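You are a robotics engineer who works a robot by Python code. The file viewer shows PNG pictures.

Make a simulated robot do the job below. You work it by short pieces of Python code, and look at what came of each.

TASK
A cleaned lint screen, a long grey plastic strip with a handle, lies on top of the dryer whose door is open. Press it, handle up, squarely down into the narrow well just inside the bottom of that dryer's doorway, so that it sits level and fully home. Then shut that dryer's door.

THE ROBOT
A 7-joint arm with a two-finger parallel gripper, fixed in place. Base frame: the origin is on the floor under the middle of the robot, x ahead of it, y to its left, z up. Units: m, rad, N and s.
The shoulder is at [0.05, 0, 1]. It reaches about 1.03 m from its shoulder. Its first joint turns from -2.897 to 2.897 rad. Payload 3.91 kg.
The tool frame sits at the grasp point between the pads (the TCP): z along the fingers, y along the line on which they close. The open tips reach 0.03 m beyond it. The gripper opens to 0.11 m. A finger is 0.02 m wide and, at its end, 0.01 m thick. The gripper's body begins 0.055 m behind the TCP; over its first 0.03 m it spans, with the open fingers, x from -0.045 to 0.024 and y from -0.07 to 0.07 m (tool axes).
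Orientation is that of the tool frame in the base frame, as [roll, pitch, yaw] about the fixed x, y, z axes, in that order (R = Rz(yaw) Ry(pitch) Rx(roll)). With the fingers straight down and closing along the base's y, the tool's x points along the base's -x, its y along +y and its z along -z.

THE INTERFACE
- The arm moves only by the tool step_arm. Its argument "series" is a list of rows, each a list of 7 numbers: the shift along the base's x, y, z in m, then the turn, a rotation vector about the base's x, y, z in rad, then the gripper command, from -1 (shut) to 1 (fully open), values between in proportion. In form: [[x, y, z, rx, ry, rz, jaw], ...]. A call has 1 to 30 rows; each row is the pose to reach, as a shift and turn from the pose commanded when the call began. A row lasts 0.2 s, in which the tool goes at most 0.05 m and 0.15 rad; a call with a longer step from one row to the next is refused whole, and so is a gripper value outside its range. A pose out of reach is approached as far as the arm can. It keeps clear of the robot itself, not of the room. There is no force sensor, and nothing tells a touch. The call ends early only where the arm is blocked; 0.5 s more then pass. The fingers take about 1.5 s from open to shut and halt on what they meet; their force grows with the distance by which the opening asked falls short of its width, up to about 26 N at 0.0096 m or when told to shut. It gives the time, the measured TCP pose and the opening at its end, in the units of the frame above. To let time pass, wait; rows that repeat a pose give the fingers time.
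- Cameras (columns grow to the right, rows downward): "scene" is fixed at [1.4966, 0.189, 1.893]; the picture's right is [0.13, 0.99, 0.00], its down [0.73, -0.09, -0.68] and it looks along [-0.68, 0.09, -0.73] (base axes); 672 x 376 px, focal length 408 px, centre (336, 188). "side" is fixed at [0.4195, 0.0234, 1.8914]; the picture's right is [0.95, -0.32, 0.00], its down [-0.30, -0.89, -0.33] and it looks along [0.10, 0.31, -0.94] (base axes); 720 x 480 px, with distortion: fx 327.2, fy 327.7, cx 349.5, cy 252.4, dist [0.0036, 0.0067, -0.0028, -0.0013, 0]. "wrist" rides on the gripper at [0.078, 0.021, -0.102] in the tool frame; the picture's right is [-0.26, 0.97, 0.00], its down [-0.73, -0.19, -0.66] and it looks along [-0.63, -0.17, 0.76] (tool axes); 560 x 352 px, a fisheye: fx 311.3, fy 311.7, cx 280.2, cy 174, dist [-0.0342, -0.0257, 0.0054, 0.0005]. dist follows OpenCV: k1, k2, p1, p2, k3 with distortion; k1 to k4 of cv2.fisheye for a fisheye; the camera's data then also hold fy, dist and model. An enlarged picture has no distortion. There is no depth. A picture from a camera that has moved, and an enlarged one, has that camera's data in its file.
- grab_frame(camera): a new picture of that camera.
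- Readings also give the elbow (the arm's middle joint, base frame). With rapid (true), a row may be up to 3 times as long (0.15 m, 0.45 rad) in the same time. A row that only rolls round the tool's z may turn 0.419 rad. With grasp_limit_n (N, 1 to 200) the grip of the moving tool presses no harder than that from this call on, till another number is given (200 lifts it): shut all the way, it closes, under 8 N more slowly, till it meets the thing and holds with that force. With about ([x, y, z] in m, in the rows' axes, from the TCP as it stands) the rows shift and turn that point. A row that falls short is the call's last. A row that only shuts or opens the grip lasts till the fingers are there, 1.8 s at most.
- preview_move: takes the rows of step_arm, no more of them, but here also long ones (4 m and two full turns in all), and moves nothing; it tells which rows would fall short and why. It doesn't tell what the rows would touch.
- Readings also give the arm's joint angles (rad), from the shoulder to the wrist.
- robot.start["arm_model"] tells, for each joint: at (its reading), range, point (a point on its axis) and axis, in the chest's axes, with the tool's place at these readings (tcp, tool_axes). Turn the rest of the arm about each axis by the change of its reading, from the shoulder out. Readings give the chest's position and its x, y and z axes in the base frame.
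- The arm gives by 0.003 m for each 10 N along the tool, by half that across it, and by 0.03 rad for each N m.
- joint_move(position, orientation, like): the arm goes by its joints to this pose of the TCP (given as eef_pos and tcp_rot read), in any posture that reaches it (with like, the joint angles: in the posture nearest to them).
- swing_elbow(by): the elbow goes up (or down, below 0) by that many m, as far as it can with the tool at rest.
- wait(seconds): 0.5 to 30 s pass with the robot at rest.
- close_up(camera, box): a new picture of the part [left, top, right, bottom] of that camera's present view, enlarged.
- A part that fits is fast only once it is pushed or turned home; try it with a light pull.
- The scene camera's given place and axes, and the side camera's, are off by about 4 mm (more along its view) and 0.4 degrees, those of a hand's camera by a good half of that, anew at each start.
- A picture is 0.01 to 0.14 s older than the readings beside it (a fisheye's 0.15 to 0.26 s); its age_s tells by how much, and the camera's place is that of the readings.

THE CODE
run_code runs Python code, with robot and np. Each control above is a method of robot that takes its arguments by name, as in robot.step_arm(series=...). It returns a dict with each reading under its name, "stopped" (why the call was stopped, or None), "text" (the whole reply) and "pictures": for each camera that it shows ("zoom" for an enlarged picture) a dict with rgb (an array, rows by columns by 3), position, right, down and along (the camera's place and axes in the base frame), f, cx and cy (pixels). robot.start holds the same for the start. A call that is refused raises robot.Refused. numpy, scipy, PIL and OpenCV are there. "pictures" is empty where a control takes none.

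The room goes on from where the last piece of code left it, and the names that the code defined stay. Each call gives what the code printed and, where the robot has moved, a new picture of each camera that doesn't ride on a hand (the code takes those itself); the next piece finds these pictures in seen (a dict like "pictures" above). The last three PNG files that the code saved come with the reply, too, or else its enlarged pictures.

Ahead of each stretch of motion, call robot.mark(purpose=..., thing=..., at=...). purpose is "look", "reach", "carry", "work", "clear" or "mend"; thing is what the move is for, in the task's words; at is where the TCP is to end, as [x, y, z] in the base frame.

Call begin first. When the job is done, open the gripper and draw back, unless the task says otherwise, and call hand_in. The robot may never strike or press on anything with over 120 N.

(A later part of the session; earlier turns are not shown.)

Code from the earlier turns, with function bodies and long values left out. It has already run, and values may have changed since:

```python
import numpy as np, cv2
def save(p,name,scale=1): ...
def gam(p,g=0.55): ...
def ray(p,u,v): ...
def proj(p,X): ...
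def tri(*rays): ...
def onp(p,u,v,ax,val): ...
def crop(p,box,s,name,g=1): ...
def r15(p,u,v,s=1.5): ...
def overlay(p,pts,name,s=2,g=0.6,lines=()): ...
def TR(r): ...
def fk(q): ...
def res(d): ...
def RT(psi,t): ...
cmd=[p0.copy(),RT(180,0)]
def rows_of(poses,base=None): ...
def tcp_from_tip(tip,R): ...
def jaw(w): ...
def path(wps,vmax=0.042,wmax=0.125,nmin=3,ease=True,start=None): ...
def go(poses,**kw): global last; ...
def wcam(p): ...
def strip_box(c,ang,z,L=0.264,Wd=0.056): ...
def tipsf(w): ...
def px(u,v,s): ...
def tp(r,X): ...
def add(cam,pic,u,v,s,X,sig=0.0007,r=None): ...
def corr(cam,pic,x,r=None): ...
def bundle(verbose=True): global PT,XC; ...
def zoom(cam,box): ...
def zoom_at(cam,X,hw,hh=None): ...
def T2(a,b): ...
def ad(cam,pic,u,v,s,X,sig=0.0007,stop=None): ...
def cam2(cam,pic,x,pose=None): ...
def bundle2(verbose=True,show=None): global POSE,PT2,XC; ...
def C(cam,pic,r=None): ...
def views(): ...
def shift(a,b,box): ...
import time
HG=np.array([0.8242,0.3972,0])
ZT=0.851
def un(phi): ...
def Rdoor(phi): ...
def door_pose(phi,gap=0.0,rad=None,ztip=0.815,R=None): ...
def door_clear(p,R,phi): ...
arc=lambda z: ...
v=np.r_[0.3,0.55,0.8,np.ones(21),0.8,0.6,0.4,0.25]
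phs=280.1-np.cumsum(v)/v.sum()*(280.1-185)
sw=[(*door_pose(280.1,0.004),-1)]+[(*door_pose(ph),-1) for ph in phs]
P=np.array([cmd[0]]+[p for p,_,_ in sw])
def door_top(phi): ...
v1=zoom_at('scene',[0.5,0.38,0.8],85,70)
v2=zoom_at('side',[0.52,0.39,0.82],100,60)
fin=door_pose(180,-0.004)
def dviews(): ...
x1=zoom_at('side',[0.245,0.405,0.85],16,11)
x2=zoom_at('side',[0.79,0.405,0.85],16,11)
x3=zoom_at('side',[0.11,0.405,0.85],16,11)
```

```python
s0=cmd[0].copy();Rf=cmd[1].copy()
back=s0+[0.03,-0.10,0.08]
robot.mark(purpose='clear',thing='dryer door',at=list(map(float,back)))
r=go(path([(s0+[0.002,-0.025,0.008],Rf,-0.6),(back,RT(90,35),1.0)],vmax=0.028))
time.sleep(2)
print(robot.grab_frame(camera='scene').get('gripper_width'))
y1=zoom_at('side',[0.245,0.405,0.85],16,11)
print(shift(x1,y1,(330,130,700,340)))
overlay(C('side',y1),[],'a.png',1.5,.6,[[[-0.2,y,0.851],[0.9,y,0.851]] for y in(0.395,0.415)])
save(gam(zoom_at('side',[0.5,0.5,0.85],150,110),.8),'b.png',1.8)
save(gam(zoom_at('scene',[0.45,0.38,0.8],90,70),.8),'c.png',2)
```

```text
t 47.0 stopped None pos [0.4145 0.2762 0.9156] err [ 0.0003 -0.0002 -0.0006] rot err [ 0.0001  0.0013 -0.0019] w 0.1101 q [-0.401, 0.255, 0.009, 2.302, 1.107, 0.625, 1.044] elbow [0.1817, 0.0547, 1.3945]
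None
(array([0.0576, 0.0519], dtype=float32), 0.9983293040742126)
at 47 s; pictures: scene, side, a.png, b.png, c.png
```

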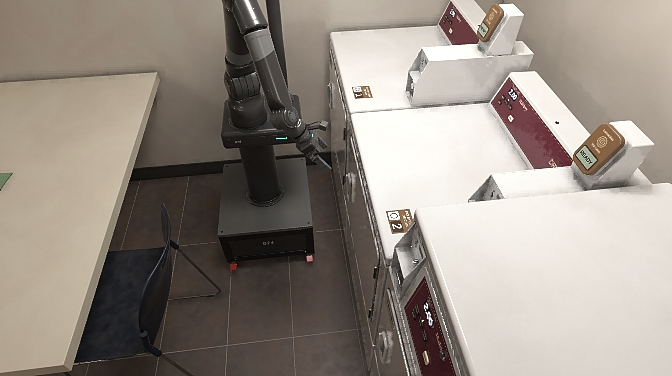

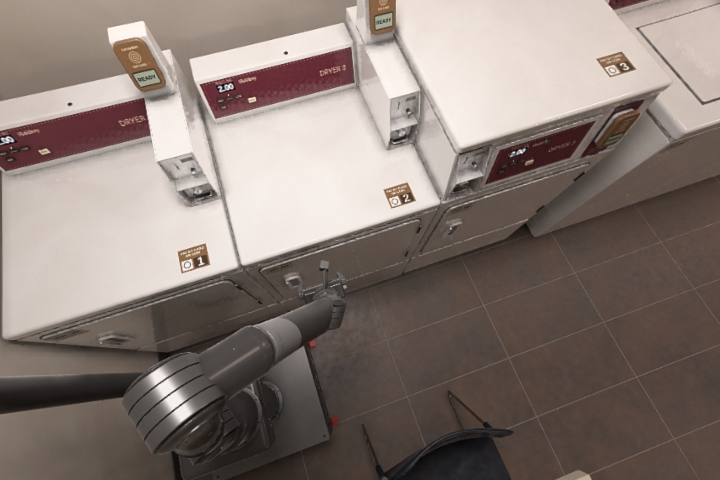

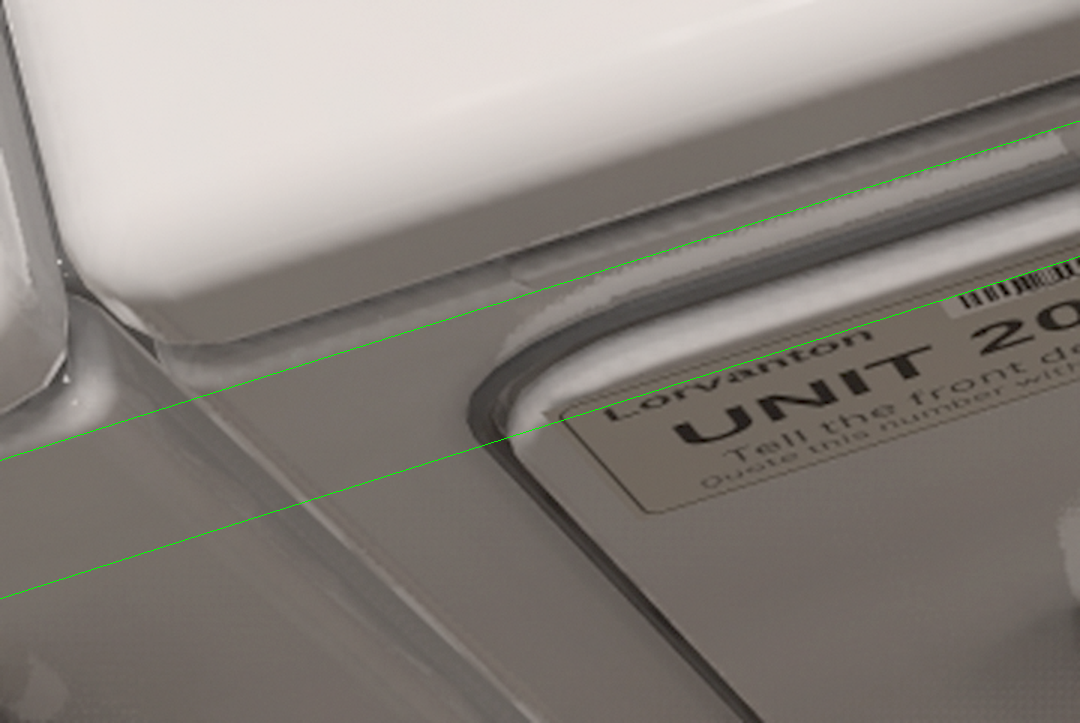

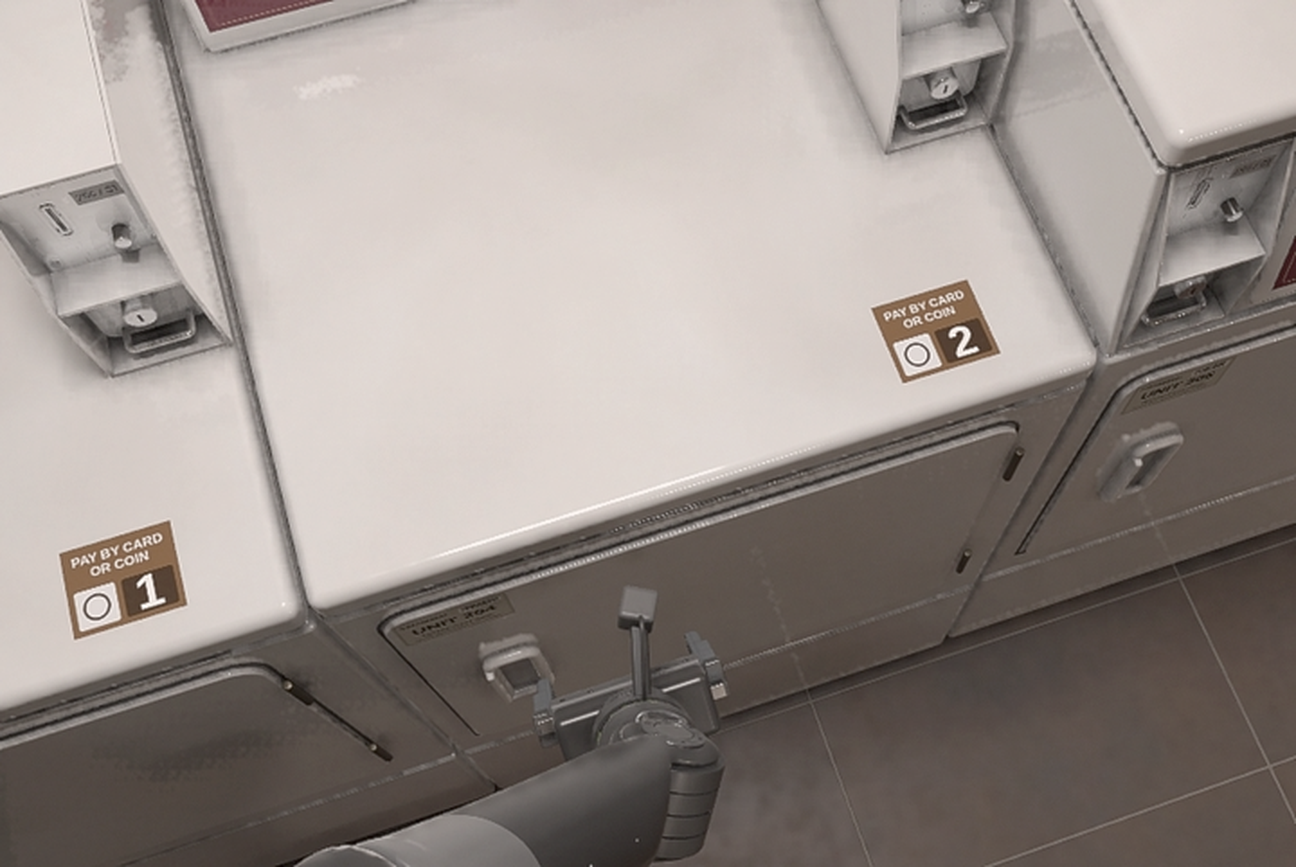

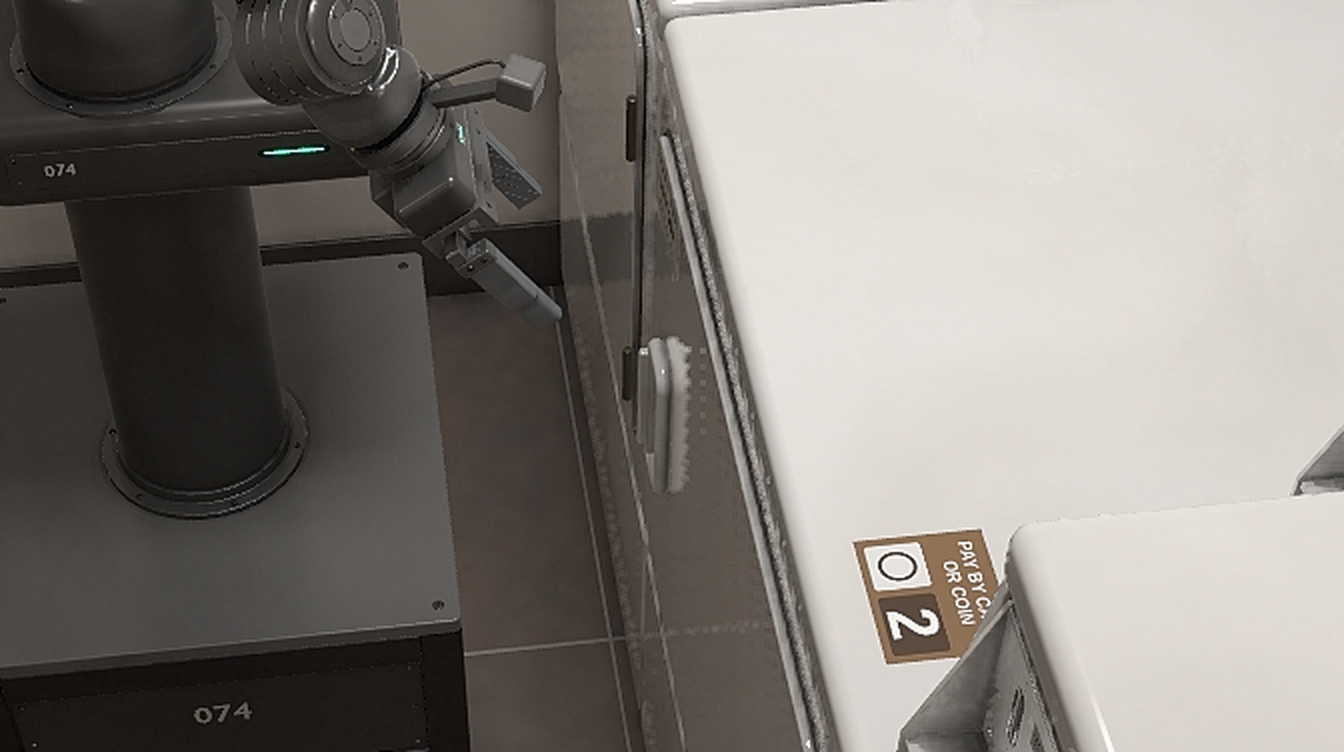

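Request:
hand_in()

```text
Handed in.
```

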